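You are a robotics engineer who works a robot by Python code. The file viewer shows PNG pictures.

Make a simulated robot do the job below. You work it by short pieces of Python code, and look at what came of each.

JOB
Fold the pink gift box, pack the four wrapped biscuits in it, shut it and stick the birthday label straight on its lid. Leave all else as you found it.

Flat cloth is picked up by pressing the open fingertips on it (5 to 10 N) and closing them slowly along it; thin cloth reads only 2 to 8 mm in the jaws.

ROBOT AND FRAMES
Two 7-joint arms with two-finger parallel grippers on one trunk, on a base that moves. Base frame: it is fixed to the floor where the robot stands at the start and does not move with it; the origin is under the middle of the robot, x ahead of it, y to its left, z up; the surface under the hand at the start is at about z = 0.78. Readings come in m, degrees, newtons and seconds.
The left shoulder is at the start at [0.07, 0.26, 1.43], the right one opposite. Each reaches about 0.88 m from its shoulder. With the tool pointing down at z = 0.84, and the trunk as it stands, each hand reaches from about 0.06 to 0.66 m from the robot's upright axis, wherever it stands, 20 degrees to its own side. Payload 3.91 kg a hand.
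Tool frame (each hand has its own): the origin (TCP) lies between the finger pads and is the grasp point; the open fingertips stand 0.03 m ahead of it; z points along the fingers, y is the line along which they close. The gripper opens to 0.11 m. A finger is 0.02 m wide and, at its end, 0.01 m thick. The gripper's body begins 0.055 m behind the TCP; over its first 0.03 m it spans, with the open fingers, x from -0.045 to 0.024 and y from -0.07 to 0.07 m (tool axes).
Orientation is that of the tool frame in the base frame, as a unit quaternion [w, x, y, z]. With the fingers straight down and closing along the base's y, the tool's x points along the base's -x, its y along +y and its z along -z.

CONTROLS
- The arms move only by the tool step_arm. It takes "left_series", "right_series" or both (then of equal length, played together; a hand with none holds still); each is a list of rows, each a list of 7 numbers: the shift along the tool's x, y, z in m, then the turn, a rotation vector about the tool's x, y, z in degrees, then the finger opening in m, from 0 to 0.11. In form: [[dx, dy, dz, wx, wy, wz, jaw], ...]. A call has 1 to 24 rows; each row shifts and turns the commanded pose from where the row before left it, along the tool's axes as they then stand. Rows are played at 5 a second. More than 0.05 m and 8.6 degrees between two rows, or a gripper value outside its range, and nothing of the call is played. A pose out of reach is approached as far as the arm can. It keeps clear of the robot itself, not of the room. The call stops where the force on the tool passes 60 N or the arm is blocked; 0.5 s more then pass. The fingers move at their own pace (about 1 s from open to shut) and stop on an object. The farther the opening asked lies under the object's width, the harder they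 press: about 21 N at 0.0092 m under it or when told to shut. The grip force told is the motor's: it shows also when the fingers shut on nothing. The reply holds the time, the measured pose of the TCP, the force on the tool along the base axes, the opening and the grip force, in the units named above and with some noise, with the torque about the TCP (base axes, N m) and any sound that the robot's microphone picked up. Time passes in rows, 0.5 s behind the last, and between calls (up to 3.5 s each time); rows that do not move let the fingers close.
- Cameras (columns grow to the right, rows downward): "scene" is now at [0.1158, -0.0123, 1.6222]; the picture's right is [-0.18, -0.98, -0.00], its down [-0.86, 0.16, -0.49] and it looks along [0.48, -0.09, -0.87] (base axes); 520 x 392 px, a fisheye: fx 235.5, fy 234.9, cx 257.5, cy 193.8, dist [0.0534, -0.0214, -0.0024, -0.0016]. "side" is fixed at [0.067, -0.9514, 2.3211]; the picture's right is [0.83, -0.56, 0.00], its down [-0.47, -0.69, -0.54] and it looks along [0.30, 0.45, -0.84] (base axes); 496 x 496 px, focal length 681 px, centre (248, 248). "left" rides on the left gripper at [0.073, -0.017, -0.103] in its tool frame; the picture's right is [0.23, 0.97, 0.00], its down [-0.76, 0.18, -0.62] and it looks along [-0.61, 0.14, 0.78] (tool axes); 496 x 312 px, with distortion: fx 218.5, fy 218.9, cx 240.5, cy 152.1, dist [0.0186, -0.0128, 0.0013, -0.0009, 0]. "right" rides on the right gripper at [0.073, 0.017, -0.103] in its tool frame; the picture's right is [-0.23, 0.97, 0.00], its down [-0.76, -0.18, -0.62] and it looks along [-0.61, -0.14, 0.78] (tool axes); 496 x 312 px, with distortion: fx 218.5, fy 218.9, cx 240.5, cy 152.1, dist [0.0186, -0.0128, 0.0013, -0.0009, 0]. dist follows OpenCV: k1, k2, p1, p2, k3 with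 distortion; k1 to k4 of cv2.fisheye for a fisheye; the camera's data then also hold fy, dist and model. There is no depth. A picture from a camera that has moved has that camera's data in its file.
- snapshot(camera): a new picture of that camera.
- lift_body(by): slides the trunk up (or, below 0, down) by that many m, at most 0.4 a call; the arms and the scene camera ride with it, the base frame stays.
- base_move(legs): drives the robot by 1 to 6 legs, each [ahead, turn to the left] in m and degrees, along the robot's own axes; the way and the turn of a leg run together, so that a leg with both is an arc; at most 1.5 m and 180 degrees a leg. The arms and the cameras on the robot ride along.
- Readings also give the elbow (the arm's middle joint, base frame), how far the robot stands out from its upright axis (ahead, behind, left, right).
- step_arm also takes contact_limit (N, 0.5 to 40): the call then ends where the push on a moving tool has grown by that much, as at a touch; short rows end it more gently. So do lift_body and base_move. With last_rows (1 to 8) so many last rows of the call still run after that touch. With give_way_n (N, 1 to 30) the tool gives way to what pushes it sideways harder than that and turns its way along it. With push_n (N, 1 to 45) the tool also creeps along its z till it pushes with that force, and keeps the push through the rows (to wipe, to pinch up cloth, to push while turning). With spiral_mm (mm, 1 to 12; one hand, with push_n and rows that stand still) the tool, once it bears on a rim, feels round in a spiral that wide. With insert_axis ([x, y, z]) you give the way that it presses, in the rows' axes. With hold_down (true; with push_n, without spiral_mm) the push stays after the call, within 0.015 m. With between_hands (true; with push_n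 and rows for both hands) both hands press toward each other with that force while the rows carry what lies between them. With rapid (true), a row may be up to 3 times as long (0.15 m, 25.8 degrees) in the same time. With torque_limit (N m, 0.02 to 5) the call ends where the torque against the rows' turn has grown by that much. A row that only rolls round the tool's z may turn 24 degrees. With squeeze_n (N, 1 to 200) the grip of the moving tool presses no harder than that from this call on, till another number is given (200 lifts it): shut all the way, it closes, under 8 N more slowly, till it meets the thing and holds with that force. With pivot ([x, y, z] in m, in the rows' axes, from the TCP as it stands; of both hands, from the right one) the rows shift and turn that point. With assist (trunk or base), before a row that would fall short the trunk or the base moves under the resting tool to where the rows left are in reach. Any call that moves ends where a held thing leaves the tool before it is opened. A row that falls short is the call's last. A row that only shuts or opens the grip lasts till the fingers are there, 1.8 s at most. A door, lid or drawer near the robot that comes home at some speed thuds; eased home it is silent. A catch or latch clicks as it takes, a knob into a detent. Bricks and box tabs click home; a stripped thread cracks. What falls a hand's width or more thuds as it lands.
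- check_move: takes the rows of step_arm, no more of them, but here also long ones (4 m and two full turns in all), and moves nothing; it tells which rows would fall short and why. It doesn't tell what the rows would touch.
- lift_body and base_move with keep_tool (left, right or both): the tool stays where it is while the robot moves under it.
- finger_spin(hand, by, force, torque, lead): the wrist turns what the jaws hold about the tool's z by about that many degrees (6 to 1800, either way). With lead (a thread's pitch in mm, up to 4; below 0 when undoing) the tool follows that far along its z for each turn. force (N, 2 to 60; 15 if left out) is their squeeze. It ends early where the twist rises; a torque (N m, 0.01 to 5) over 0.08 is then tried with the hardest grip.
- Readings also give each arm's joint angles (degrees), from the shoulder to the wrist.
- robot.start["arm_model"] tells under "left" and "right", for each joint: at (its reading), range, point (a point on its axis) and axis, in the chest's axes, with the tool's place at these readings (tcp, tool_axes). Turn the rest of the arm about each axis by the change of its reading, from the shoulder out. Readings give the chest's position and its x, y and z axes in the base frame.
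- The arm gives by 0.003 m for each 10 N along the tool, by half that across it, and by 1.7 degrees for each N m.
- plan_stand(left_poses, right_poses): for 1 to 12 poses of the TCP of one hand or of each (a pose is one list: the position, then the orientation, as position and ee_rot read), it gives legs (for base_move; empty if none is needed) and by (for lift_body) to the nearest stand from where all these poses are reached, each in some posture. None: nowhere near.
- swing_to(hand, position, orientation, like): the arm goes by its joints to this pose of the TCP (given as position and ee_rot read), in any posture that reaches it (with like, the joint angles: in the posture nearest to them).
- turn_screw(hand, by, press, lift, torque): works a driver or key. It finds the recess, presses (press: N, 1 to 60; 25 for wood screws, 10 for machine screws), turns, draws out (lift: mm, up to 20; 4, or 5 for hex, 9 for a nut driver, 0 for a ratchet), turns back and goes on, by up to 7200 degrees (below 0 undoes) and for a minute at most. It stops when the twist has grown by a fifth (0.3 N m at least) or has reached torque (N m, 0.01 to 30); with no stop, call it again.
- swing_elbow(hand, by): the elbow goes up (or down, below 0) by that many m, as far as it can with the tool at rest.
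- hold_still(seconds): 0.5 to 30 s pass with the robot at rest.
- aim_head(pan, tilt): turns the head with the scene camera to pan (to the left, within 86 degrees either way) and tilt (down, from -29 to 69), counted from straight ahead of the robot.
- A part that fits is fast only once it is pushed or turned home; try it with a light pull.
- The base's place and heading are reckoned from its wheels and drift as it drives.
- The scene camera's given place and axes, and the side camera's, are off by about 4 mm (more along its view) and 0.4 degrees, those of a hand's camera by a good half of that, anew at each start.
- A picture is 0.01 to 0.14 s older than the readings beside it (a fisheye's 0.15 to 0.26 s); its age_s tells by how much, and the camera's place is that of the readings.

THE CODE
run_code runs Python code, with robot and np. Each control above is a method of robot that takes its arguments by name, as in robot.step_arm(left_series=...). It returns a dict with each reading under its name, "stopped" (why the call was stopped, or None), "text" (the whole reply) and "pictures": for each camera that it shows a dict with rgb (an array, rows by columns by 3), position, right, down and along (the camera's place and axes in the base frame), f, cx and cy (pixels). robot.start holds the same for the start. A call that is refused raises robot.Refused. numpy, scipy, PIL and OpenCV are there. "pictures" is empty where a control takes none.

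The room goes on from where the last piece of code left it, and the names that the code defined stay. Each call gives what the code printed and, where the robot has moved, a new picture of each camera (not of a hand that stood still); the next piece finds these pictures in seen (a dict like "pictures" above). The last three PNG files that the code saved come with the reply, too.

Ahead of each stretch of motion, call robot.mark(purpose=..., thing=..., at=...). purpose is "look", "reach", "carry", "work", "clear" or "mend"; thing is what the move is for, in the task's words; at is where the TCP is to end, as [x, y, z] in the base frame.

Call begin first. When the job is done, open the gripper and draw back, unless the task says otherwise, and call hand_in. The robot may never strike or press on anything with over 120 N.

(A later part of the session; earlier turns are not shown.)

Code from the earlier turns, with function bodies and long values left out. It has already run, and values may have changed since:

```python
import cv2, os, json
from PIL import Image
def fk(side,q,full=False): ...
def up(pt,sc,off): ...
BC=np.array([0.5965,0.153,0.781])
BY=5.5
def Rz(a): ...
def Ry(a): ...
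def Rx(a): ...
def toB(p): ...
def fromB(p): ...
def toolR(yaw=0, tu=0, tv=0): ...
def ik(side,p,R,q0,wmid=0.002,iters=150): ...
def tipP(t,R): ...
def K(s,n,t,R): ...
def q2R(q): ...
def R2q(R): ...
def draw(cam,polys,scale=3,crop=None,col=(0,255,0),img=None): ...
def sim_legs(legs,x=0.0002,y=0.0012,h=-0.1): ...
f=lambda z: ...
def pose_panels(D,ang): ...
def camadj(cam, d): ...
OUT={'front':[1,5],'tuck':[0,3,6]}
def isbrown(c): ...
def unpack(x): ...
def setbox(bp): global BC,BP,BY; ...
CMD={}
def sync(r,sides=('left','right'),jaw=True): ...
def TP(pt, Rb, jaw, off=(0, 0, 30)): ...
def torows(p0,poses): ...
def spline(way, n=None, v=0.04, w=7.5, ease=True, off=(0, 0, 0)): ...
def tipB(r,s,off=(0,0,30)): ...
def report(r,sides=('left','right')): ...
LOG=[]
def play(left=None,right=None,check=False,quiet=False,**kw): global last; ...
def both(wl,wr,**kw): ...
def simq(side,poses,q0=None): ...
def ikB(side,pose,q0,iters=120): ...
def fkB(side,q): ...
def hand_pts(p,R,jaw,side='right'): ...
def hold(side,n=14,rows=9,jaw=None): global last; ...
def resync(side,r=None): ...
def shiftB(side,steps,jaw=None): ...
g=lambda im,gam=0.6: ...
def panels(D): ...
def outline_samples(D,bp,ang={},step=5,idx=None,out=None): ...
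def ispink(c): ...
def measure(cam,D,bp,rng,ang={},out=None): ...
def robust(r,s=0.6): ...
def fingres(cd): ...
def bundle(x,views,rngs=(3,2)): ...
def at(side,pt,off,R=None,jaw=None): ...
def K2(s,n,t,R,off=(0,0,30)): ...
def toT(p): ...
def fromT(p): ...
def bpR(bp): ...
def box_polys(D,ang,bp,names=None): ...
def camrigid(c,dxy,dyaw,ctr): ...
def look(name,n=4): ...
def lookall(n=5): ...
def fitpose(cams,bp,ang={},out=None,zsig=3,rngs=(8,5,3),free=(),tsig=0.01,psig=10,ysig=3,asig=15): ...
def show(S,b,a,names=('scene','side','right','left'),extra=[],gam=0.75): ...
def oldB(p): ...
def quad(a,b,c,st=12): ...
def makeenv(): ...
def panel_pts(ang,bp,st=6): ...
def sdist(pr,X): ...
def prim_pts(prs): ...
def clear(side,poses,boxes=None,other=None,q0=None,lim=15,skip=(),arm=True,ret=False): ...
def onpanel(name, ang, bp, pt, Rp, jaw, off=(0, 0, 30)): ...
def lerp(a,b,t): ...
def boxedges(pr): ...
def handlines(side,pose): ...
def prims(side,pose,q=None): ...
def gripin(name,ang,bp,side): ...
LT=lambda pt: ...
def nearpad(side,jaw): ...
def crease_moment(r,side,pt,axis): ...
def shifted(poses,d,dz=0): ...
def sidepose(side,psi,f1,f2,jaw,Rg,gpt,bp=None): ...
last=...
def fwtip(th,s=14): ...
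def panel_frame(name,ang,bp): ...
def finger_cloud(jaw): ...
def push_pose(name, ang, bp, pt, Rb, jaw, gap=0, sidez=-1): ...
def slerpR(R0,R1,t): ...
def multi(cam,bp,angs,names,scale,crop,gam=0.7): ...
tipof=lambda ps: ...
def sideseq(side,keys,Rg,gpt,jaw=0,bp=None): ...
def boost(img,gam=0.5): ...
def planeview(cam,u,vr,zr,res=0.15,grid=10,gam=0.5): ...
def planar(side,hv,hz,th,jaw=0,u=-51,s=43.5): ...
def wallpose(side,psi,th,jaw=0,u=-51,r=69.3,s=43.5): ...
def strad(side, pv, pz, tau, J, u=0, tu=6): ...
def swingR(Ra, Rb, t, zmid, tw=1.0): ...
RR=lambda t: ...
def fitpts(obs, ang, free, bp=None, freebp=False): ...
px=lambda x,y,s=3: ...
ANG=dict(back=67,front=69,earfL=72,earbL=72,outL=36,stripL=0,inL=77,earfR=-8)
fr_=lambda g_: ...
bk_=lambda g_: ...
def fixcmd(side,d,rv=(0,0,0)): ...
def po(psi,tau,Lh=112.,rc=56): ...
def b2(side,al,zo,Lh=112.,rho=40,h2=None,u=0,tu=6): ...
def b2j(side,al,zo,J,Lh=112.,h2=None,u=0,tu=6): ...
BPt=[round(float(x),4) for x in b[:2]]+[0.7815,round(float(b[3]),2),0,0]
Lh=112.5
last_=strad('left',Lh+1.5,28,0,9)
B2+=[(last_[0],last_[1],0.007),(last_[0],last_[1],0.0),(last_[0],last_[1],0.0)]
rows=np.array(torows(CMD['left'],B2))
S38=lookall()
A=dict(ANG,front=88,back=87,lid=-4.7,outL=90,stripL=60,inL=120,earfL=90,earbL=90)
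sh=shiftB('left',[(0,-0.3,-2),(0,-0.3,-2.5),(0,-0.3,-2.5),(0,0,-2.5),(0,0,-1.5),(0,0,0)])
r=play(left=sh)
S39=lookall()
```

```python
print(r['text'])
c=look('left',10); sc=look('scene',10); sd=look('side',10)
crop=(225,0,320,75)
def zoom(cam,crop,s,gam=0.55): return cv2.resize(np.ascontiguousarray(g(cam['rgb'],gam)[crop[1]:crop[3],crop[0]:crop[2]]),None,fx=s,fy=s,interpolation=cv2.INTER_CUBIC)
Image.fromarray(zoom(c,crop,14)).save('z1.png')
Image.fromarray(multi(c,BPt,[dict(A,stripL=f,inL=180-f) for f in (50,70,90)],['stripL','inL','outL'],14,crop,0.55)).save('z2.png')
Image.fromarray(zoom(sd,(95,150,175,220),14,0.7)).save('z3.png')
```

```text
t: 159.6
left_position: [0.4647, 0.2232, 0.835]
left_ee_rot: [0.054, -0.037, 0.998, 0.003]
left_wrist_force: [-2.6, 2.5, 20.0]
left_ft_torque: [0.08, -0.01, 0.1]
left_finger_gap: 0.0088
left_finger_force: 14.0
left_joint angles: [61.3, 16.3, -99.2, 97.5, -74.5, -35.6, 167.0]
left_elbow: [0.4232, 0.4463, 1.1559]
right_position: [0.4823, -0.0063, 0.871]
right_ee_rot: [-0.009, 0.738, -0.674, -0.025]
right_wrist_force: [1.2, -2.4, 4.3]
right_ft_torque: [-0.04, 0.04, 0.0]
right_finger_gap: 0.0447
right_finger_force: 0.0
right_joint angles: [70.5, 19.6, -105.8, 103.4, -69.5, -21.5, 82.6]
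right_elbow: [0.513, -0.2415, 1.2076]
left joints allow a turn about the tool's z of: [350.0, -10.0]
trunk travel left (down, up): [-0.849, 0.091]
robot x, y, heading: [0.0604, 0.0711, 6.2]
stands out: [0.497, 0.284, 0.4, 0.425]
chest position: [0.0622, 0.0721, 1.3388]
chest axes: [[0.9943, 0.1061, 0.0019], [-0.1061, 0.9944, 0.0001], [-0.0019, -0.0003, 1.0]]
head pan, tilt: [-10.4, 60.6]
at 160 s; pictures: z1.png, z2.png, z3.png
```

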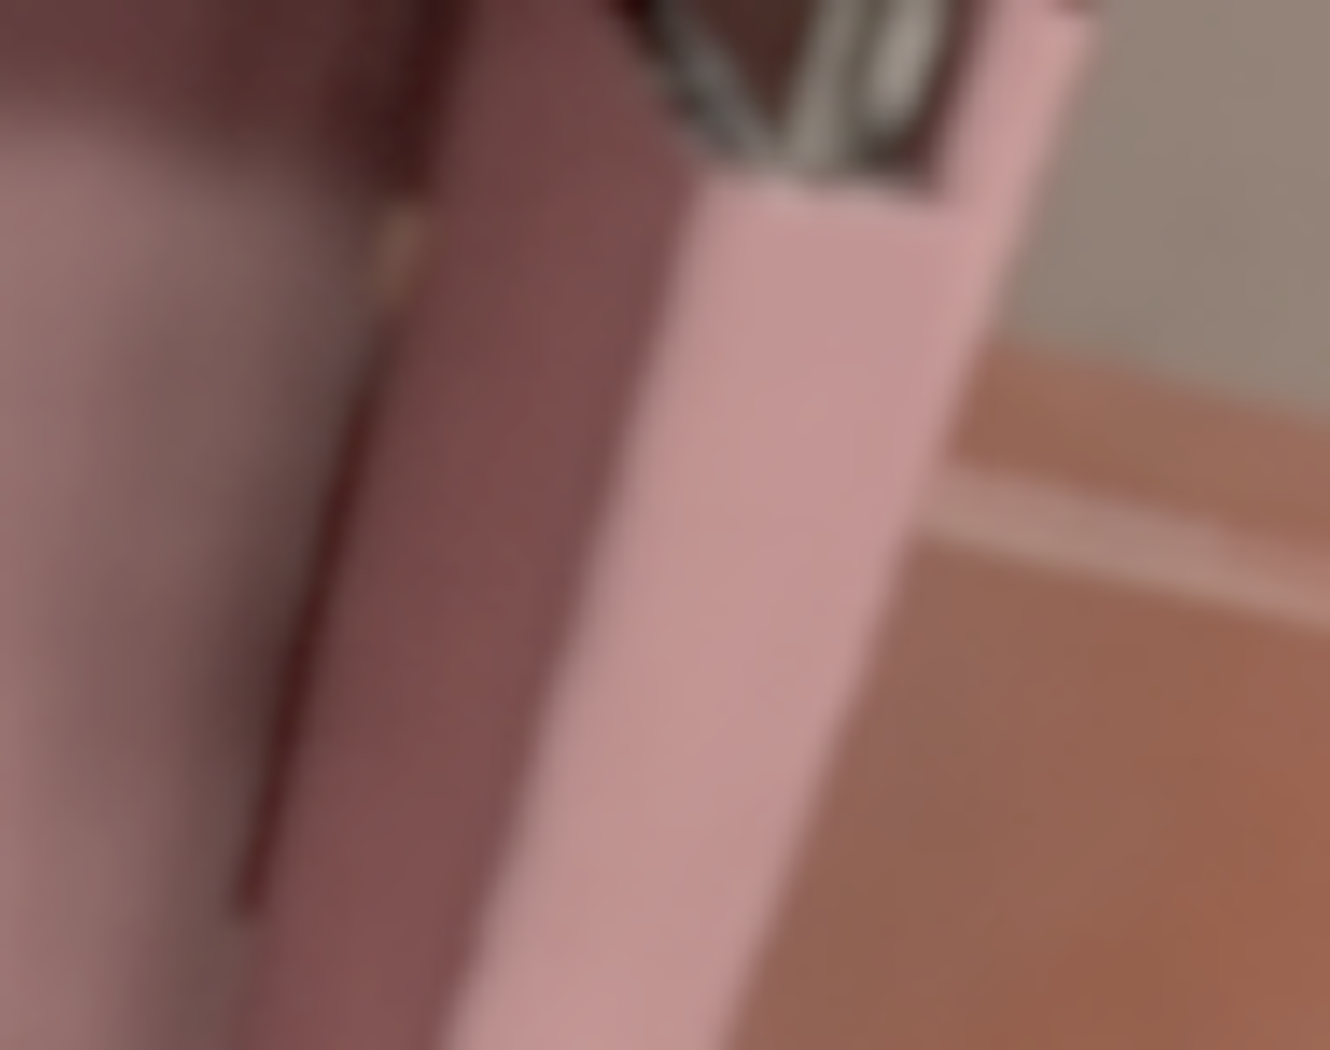

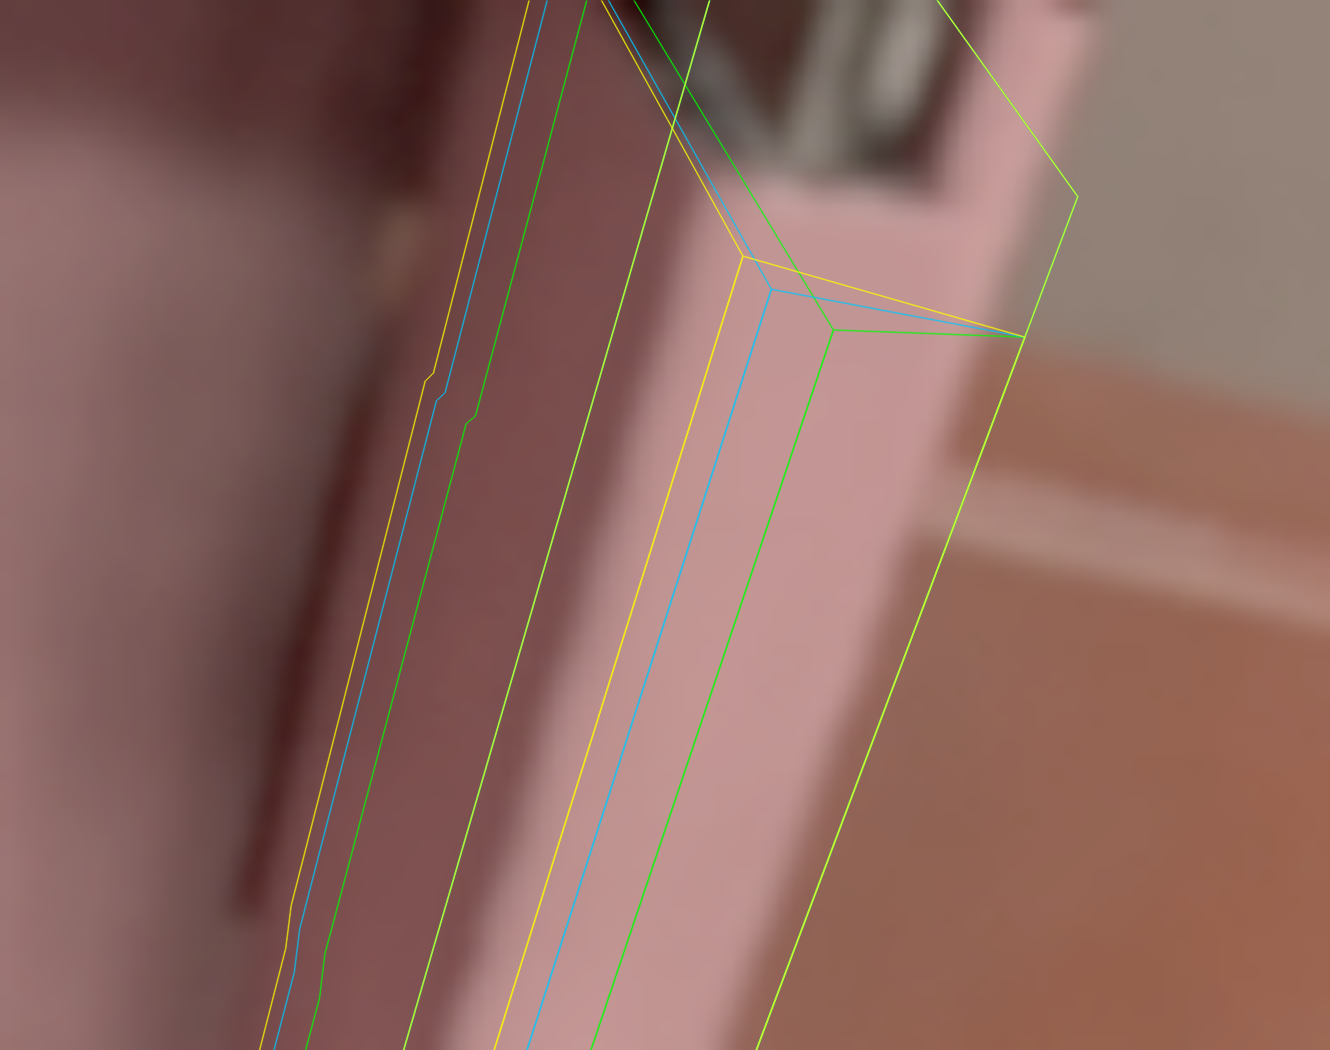

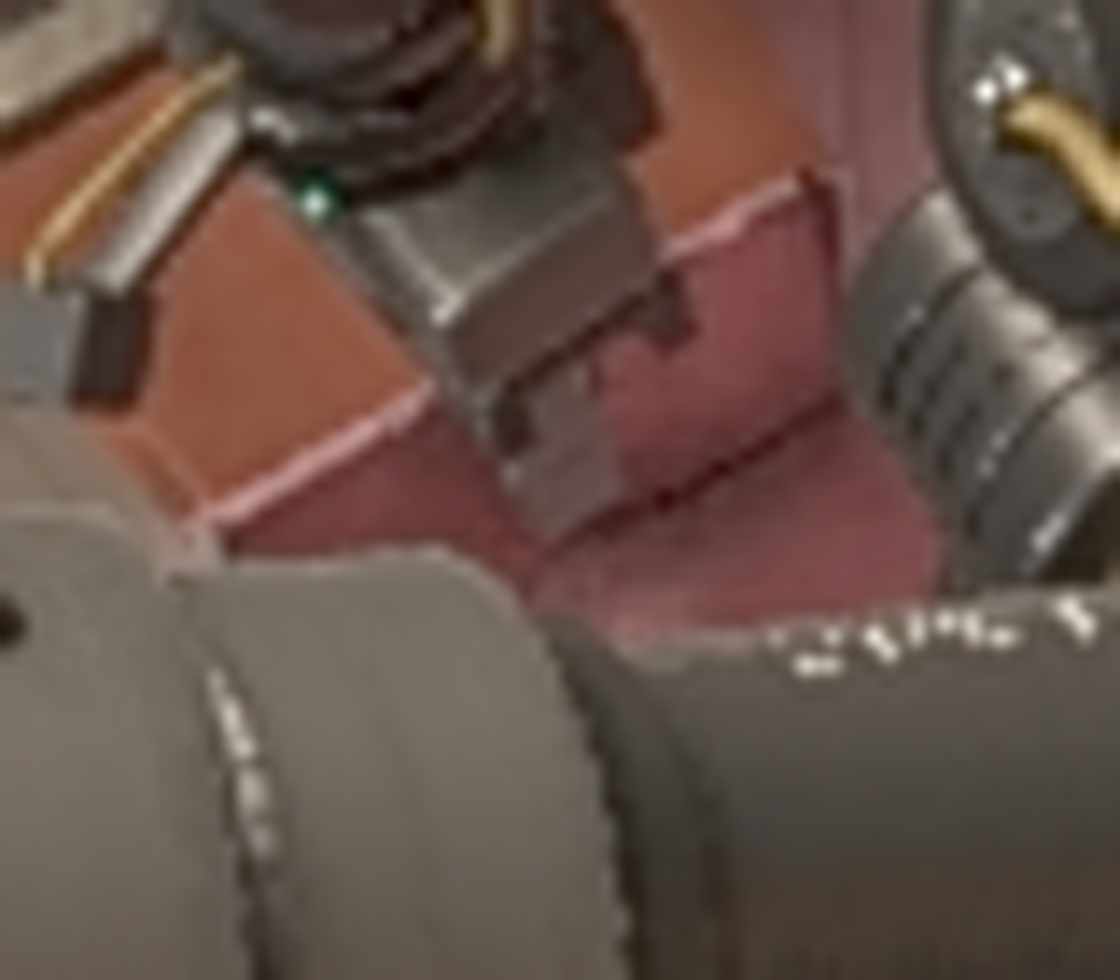

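```python
cur=tipB(r,'left'); print(cur, tipof(CMD['left']))
def leanpath(side,u0,v,z0,tu0=6,tu1=38,u1=15,z1=19,n=6):
    out=[]
    for t in np.linspace(0,1,n+1)[1:]:
        s=t if n<4 else np.interp(t,[0,1/n,1-1/n,1],[0,0.7/n,1-0.6/n,1])
        out.append(TP((u0+(u1-u0)*s,v,z0+(z1-z0)*s**1.5),toolR(0,tu0+(tu1-tu0)*s,0),0))
    return out
lp=leanpath('left',0,108.5,24)
print([tipof(p).round(0) for p in lp])
edge=lambda p:toB(p[0]+p[1]@np.array([0.024,0,-0.055]))*1000
print([edge(p).round(0) for p in lp])
Ac=dict(A,stripL=65,inL=115)
clear('left',lp,boxes=panel_pts(Ac,BPt),lim=30,skip=('outL','earfL','earbL'))
ck=play(left=lp+[TP((15,108.5,5),toolR(0,38,0),0)],check=True)
# where is the visible palm edge in the hand camera?
c=look('left',3); p,R=np.array(r['left_position']),q2R(r['left_ee_rot'])
ls=[np.array([p+R@np.array([0.024,y,-0.055]) for y in np.linspace(-0.05,0.05,9)])]
Image.fromarray(draw(dict(c,rgb=g(c['rgb'],0.6)),ls,3,(0,100,496,312))).save('z1.png')
```

```text
[1.00737827e-01 1.08663671e+02 2.51754477e+01] [-6.08201047e-14  1.08600000e+02  1.70000000e+01]
[array([  2., 108.,  24.]), array([  5., 108.,  23.]), array([  8., 108.,  22.]), array([ 11., 108.,  21.]), array([ 13., 108.,  20.]), array([ 15., 108.,  19.])]
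[array([-36., 108., 104.]), array([-42., 108.,  98.]), array([-47., 109.,  92.]), array([-51., 108.,  84.]), array([-55., 108.,  76.]), array([-56., 108.,  71.])]
left 6 rows; near: F+/stripL -5@4, f-/inL -3@5, F-/inL -3@5, F-/stripL -1@5, F+/inL 3@4, f+/inL 3@4, body/stripL 3@5, body/inL 4@5, f+/stripL 10@0, f-/stripL 11@0, f+/base 12@5, f-/base 12@5, f+/table 14@5, f-/table 14@5, body/front 19@5, F+/base 28@5, F-/base 28@5, F-/table 29@5, F+/table 29@5
   q end [  51   24 -110  108  -23  -79  129] min margin 4 max err 0.0000
7 rows: every row is in reach
at 160 s; pictures: scene, side, z1.png
```

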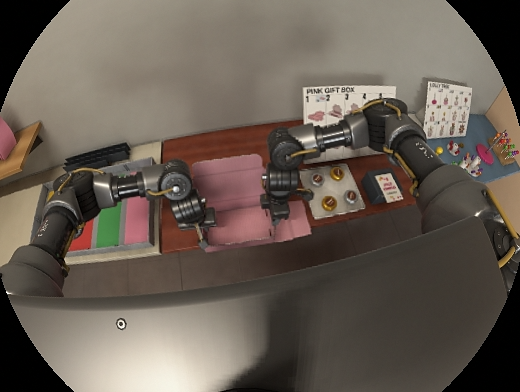

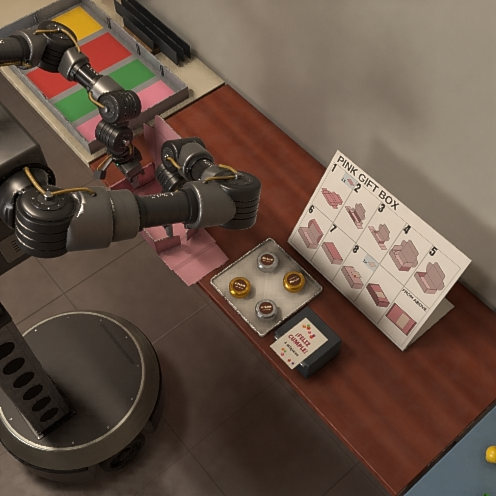

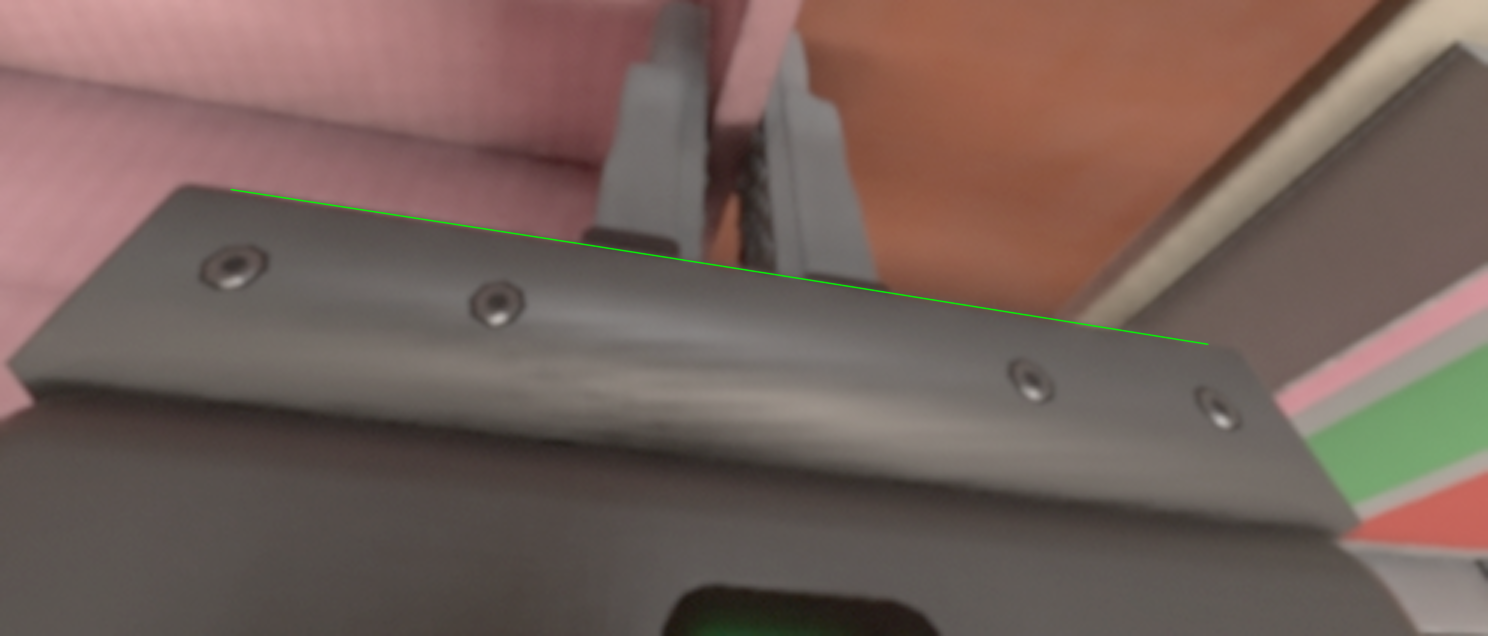

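```python
lp=leanpath('left',0,108.5,24,u1=17,z1=19.5)
robot.mark(purpose='work',thing="pink gift box: press the left double wall's top down till the tabs click",at=[float(a) for a in lp[-1][0]])
r=play(left=lp,squeeze_n=6)
S40=lookall()
show(S40,BPt,Ac,names=('scene','side'))
Image.fromarray(g(S40['left']['rgb'],0.6)).resize((1488,936),Image.BICUBIC).save('raw.png')
```

```text
t 161.2 stopped: None
  left tip [ 16.  107.7  23.8] err [-0.9 -0.7  4.4] [ 0.1  0.2 -0.4] F [-2.1  0.6  8.2] T [-0.07  0.1  -0.23] gap 0.0091 6.9 q [  56   18 -113  106  -50  -77  160]
  right tip [  -1.5 -120.8   60.3] err [ 0.8 -2.   2.4] [-0.2  0.2  0.1] F [0.1 0.7 5.5] T [-0.01  0.15  0.01] gap 0.0458 0.1 q [  70   20 -106  103  -69  -21   82]
  > left joints allow a turn about the tool's z of: [360.0, -190.0]
at 161 s; pictures: scene, left, side, o_fix.png, raw.png
```

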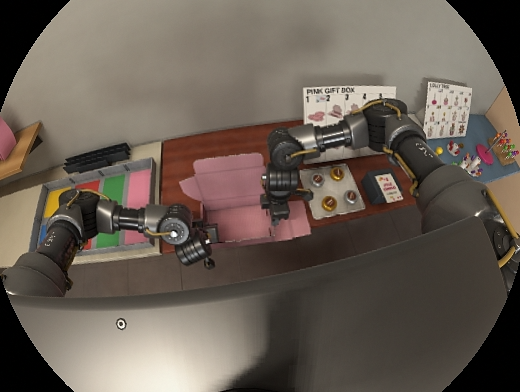

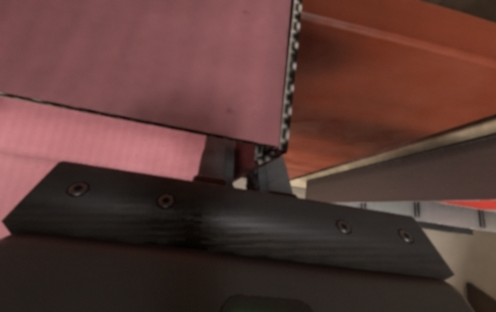

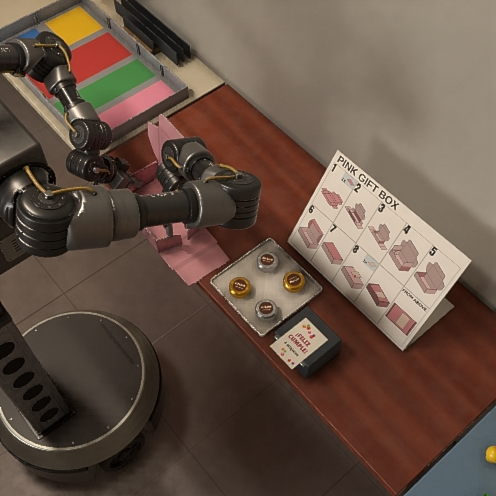

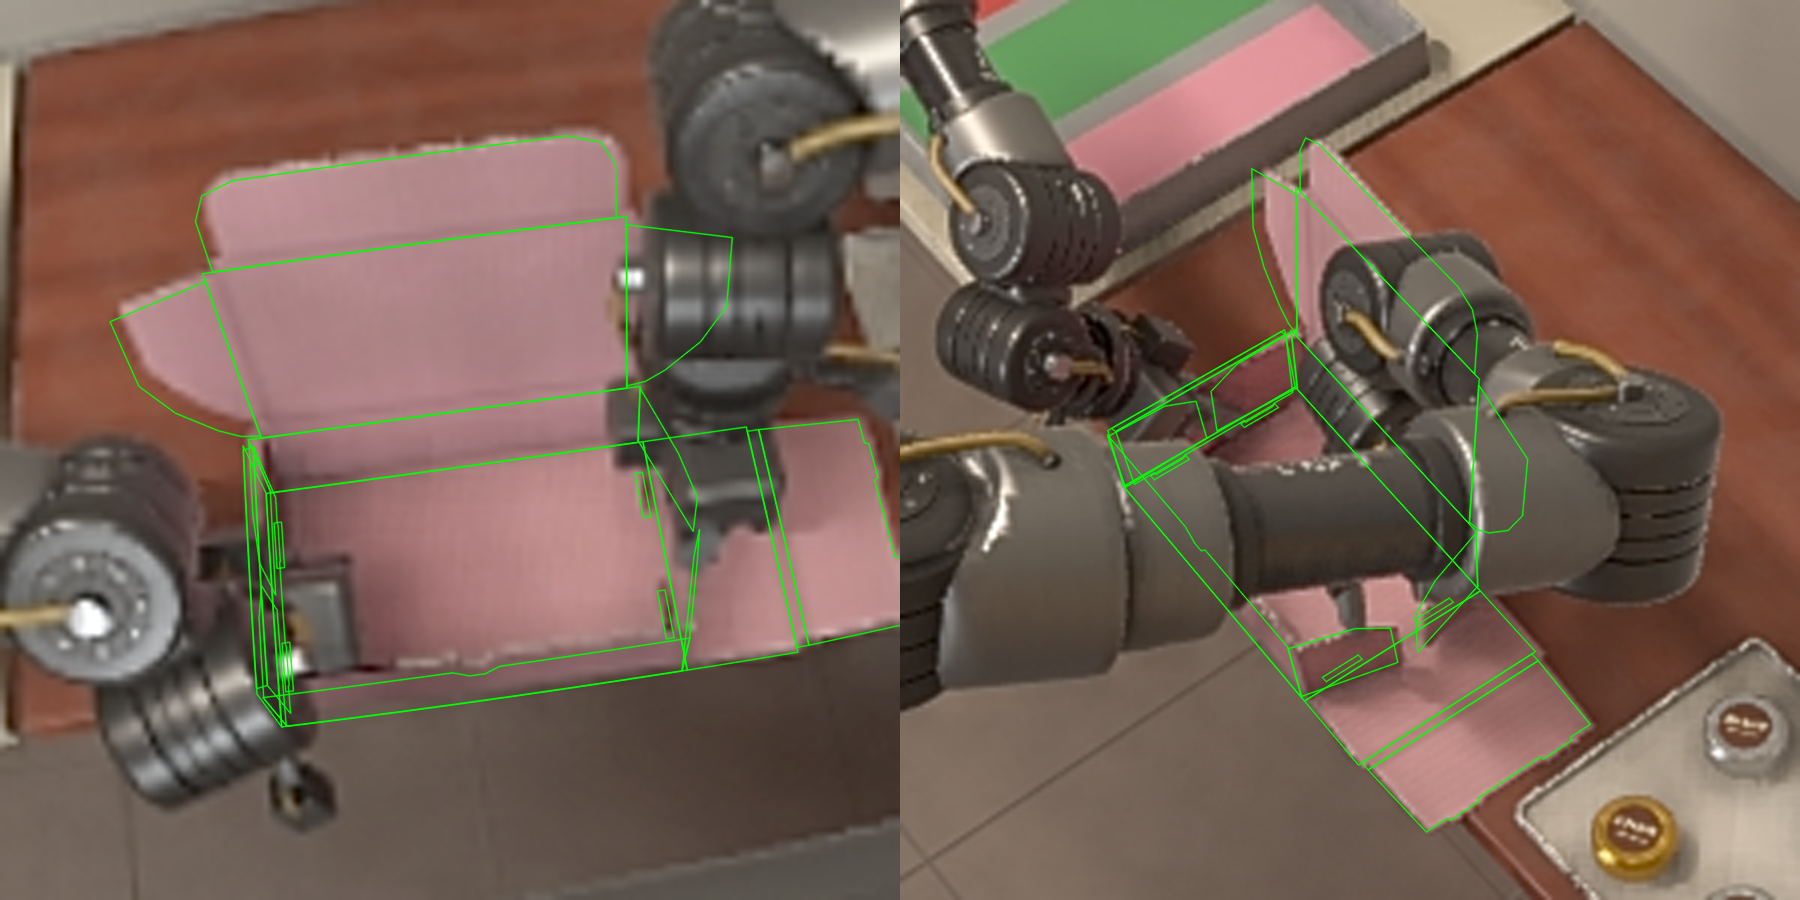

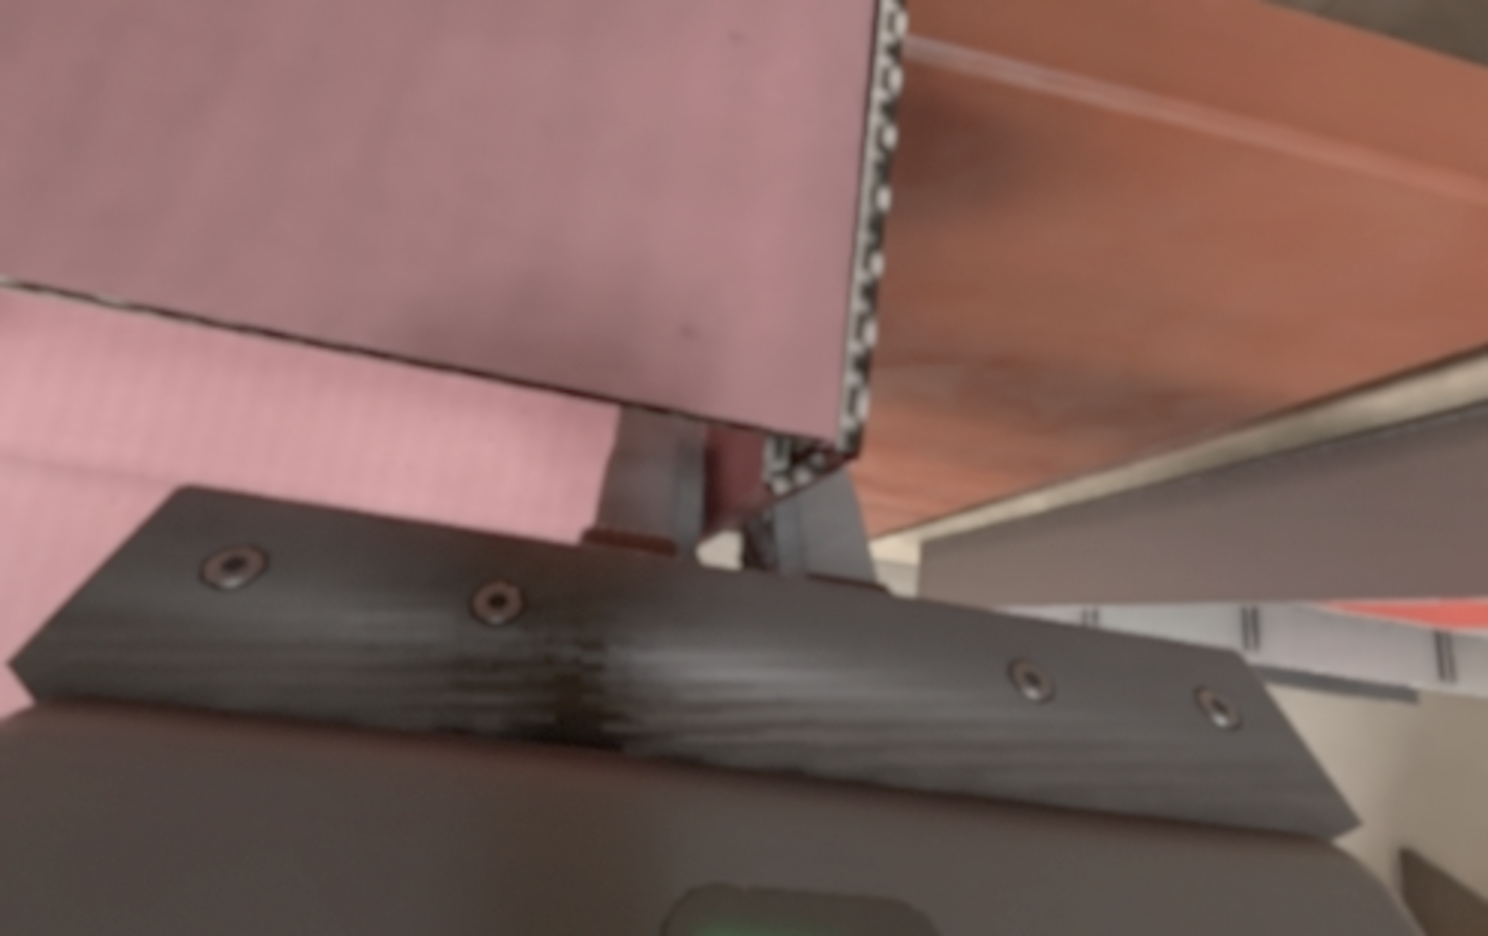

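```python
def press(side,n,rows=9,axis=(0,0,-1.),hold_=False,**kw):
    global last
    R=CMD[side][1]; ax=R.T@Rz(BY)@np.array(axis,float); j=CMD[side][2]
    r=robot.step_arm(**{side+'_series':[[0,0,0,0,0,0,j]]*rows},push_n=n,insert_axis=[float(a) for a in ax],**({'hold_down':True} if hold_ else {}),**kw)
    last=r; LOG.append({k:v for k,v in r.items() if k!='pictures'}); report(r)
    F=np.array(r[side+'_wrist_force']); p,R,j=CMD[side]
    d=Rz(BY)@np.array(axis,float); CMD[side]=(p+d*((np.array(r[side+'_position'])-p)@d+0.00036*max(0,-F@d)),R,j)
    return r
r=press('left',25,rows=8)
S41=lookall()
show(S41,BPt,Ac,names=('scene','side'))
Image.fromarray(g(S41['left']['rgb'],0.6)).resize((1488,936),Image.BICUBIC).save('raw.png')
```

```text
t 163.0 stopped: None
  left tip [ 15.9 107.9  13. ] err [-0.9 -0.5 -6.3] [-0.2  0.5 -0.2] F [-3.8 -1.4 22.7] T [-0.02  0.58 -0.12] gap 0.0094 7.4 q [  58   17 -117  105  -45  -75  160]
  right tip [  -1.8 -121.2   60.1] err [ 0.4 -2.4  2.2] [-0.3  0.1  0.1] F [ 1.5 -0.5  4.8] T [ 0.05  0.09 -0.02] gap 0.0455 0.0 q [  70   20 -106  103  -69  -22   82]
  > left joints allow a turn about the tool's z of: [360.0, -190.0]
at 163 s; pictures: scene, left, side, o_fix.png, raw.png
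```

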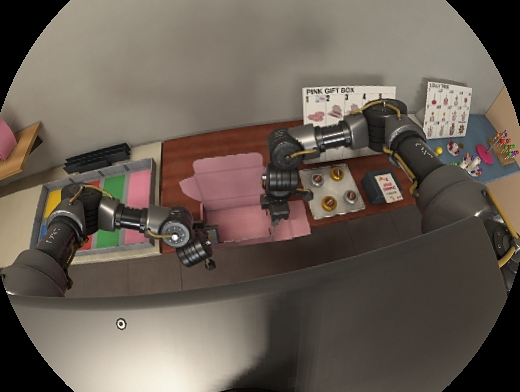

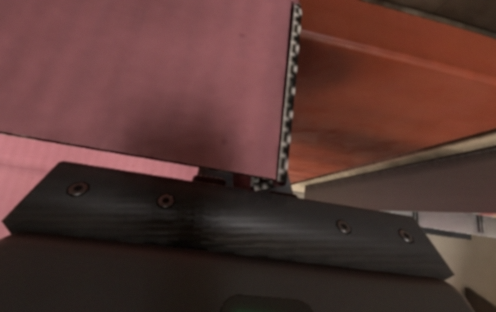

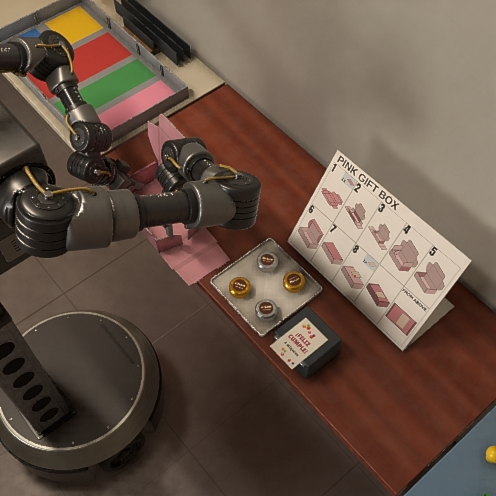

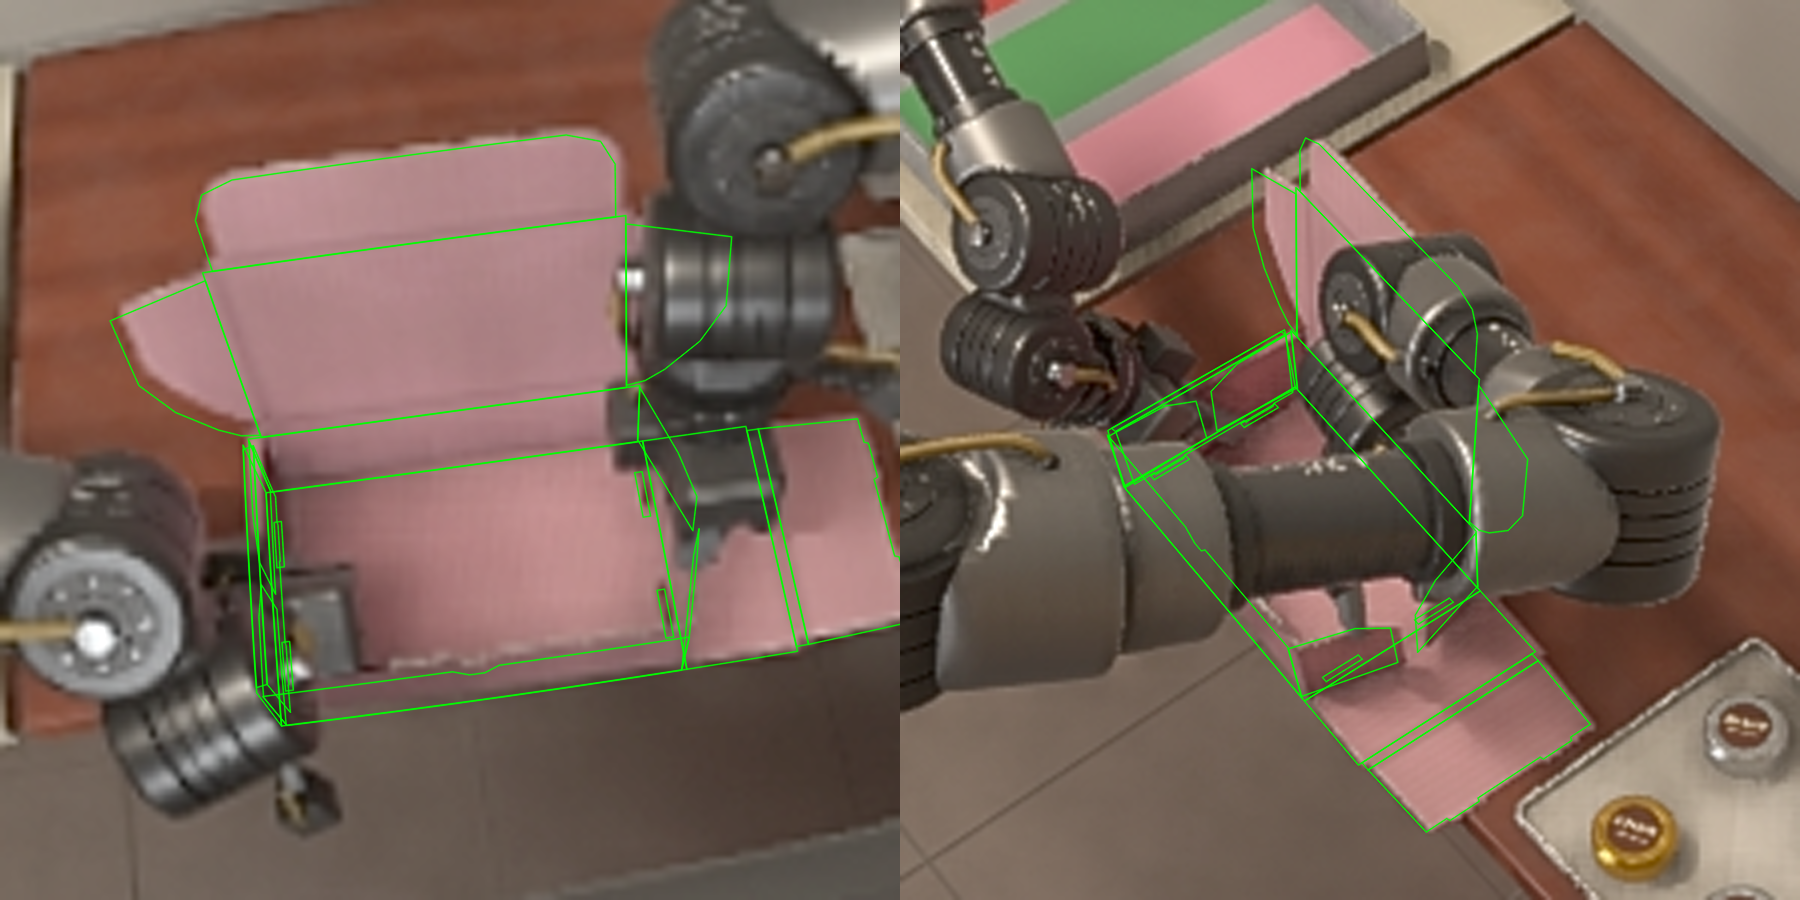

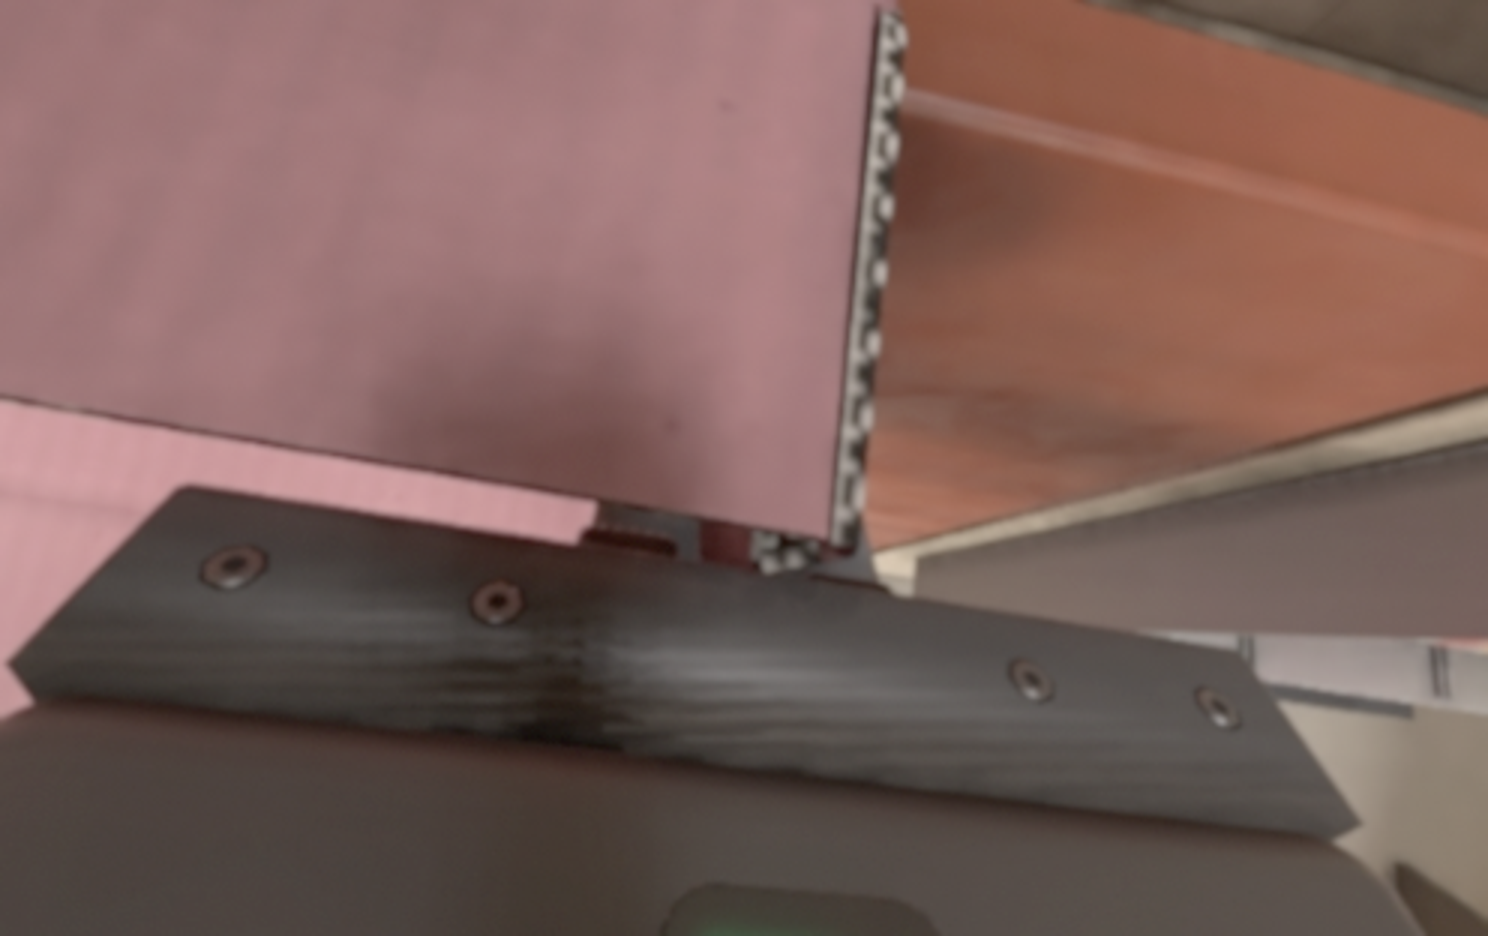

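```python
b,a=fitpose([S41['side'],S41['scene'],S41['right']],BPt,dict(Ac,front=88),out=OUT,free=['back','lid'],zsig=0.3)
BCo,BYo=BC.copy(),BY
BPt=[round(float(x),4) for x in b[:2]]+[0.7815,round(float(b[3]),2),0,0]; setbox(BPt)
print('tip',tipB(last,'left'))
c=look('left',10)
i1=planeview(S40['left'],-71,(125,85),(-5,80),0.07,5,0.6); i2=planeview(c,-71,(125,85),(-5,80),0.07,5,0.6)
Image.fromarray(np.concatenate([i1,i2],1)).save('z1.png')
show(S41,BPt,a,names=('scene','side','right'))
```

```text
fit [ 4.8270e-01  1.1400e-01  7.8150e-01  2.9495e+00 -0.0000e+00  2.0000e-04] {'back': 88.0, 'lid': -5.1} [56, 95, 5] rms 0.43 sd [0.8 0.4 0.3 0.2 0.  0.  2.  2.5]
tip [  6.67066957 109.63019487  12.99312916]
at 163 s; pictures: z1.png, o_right.png, o_fix.png
```

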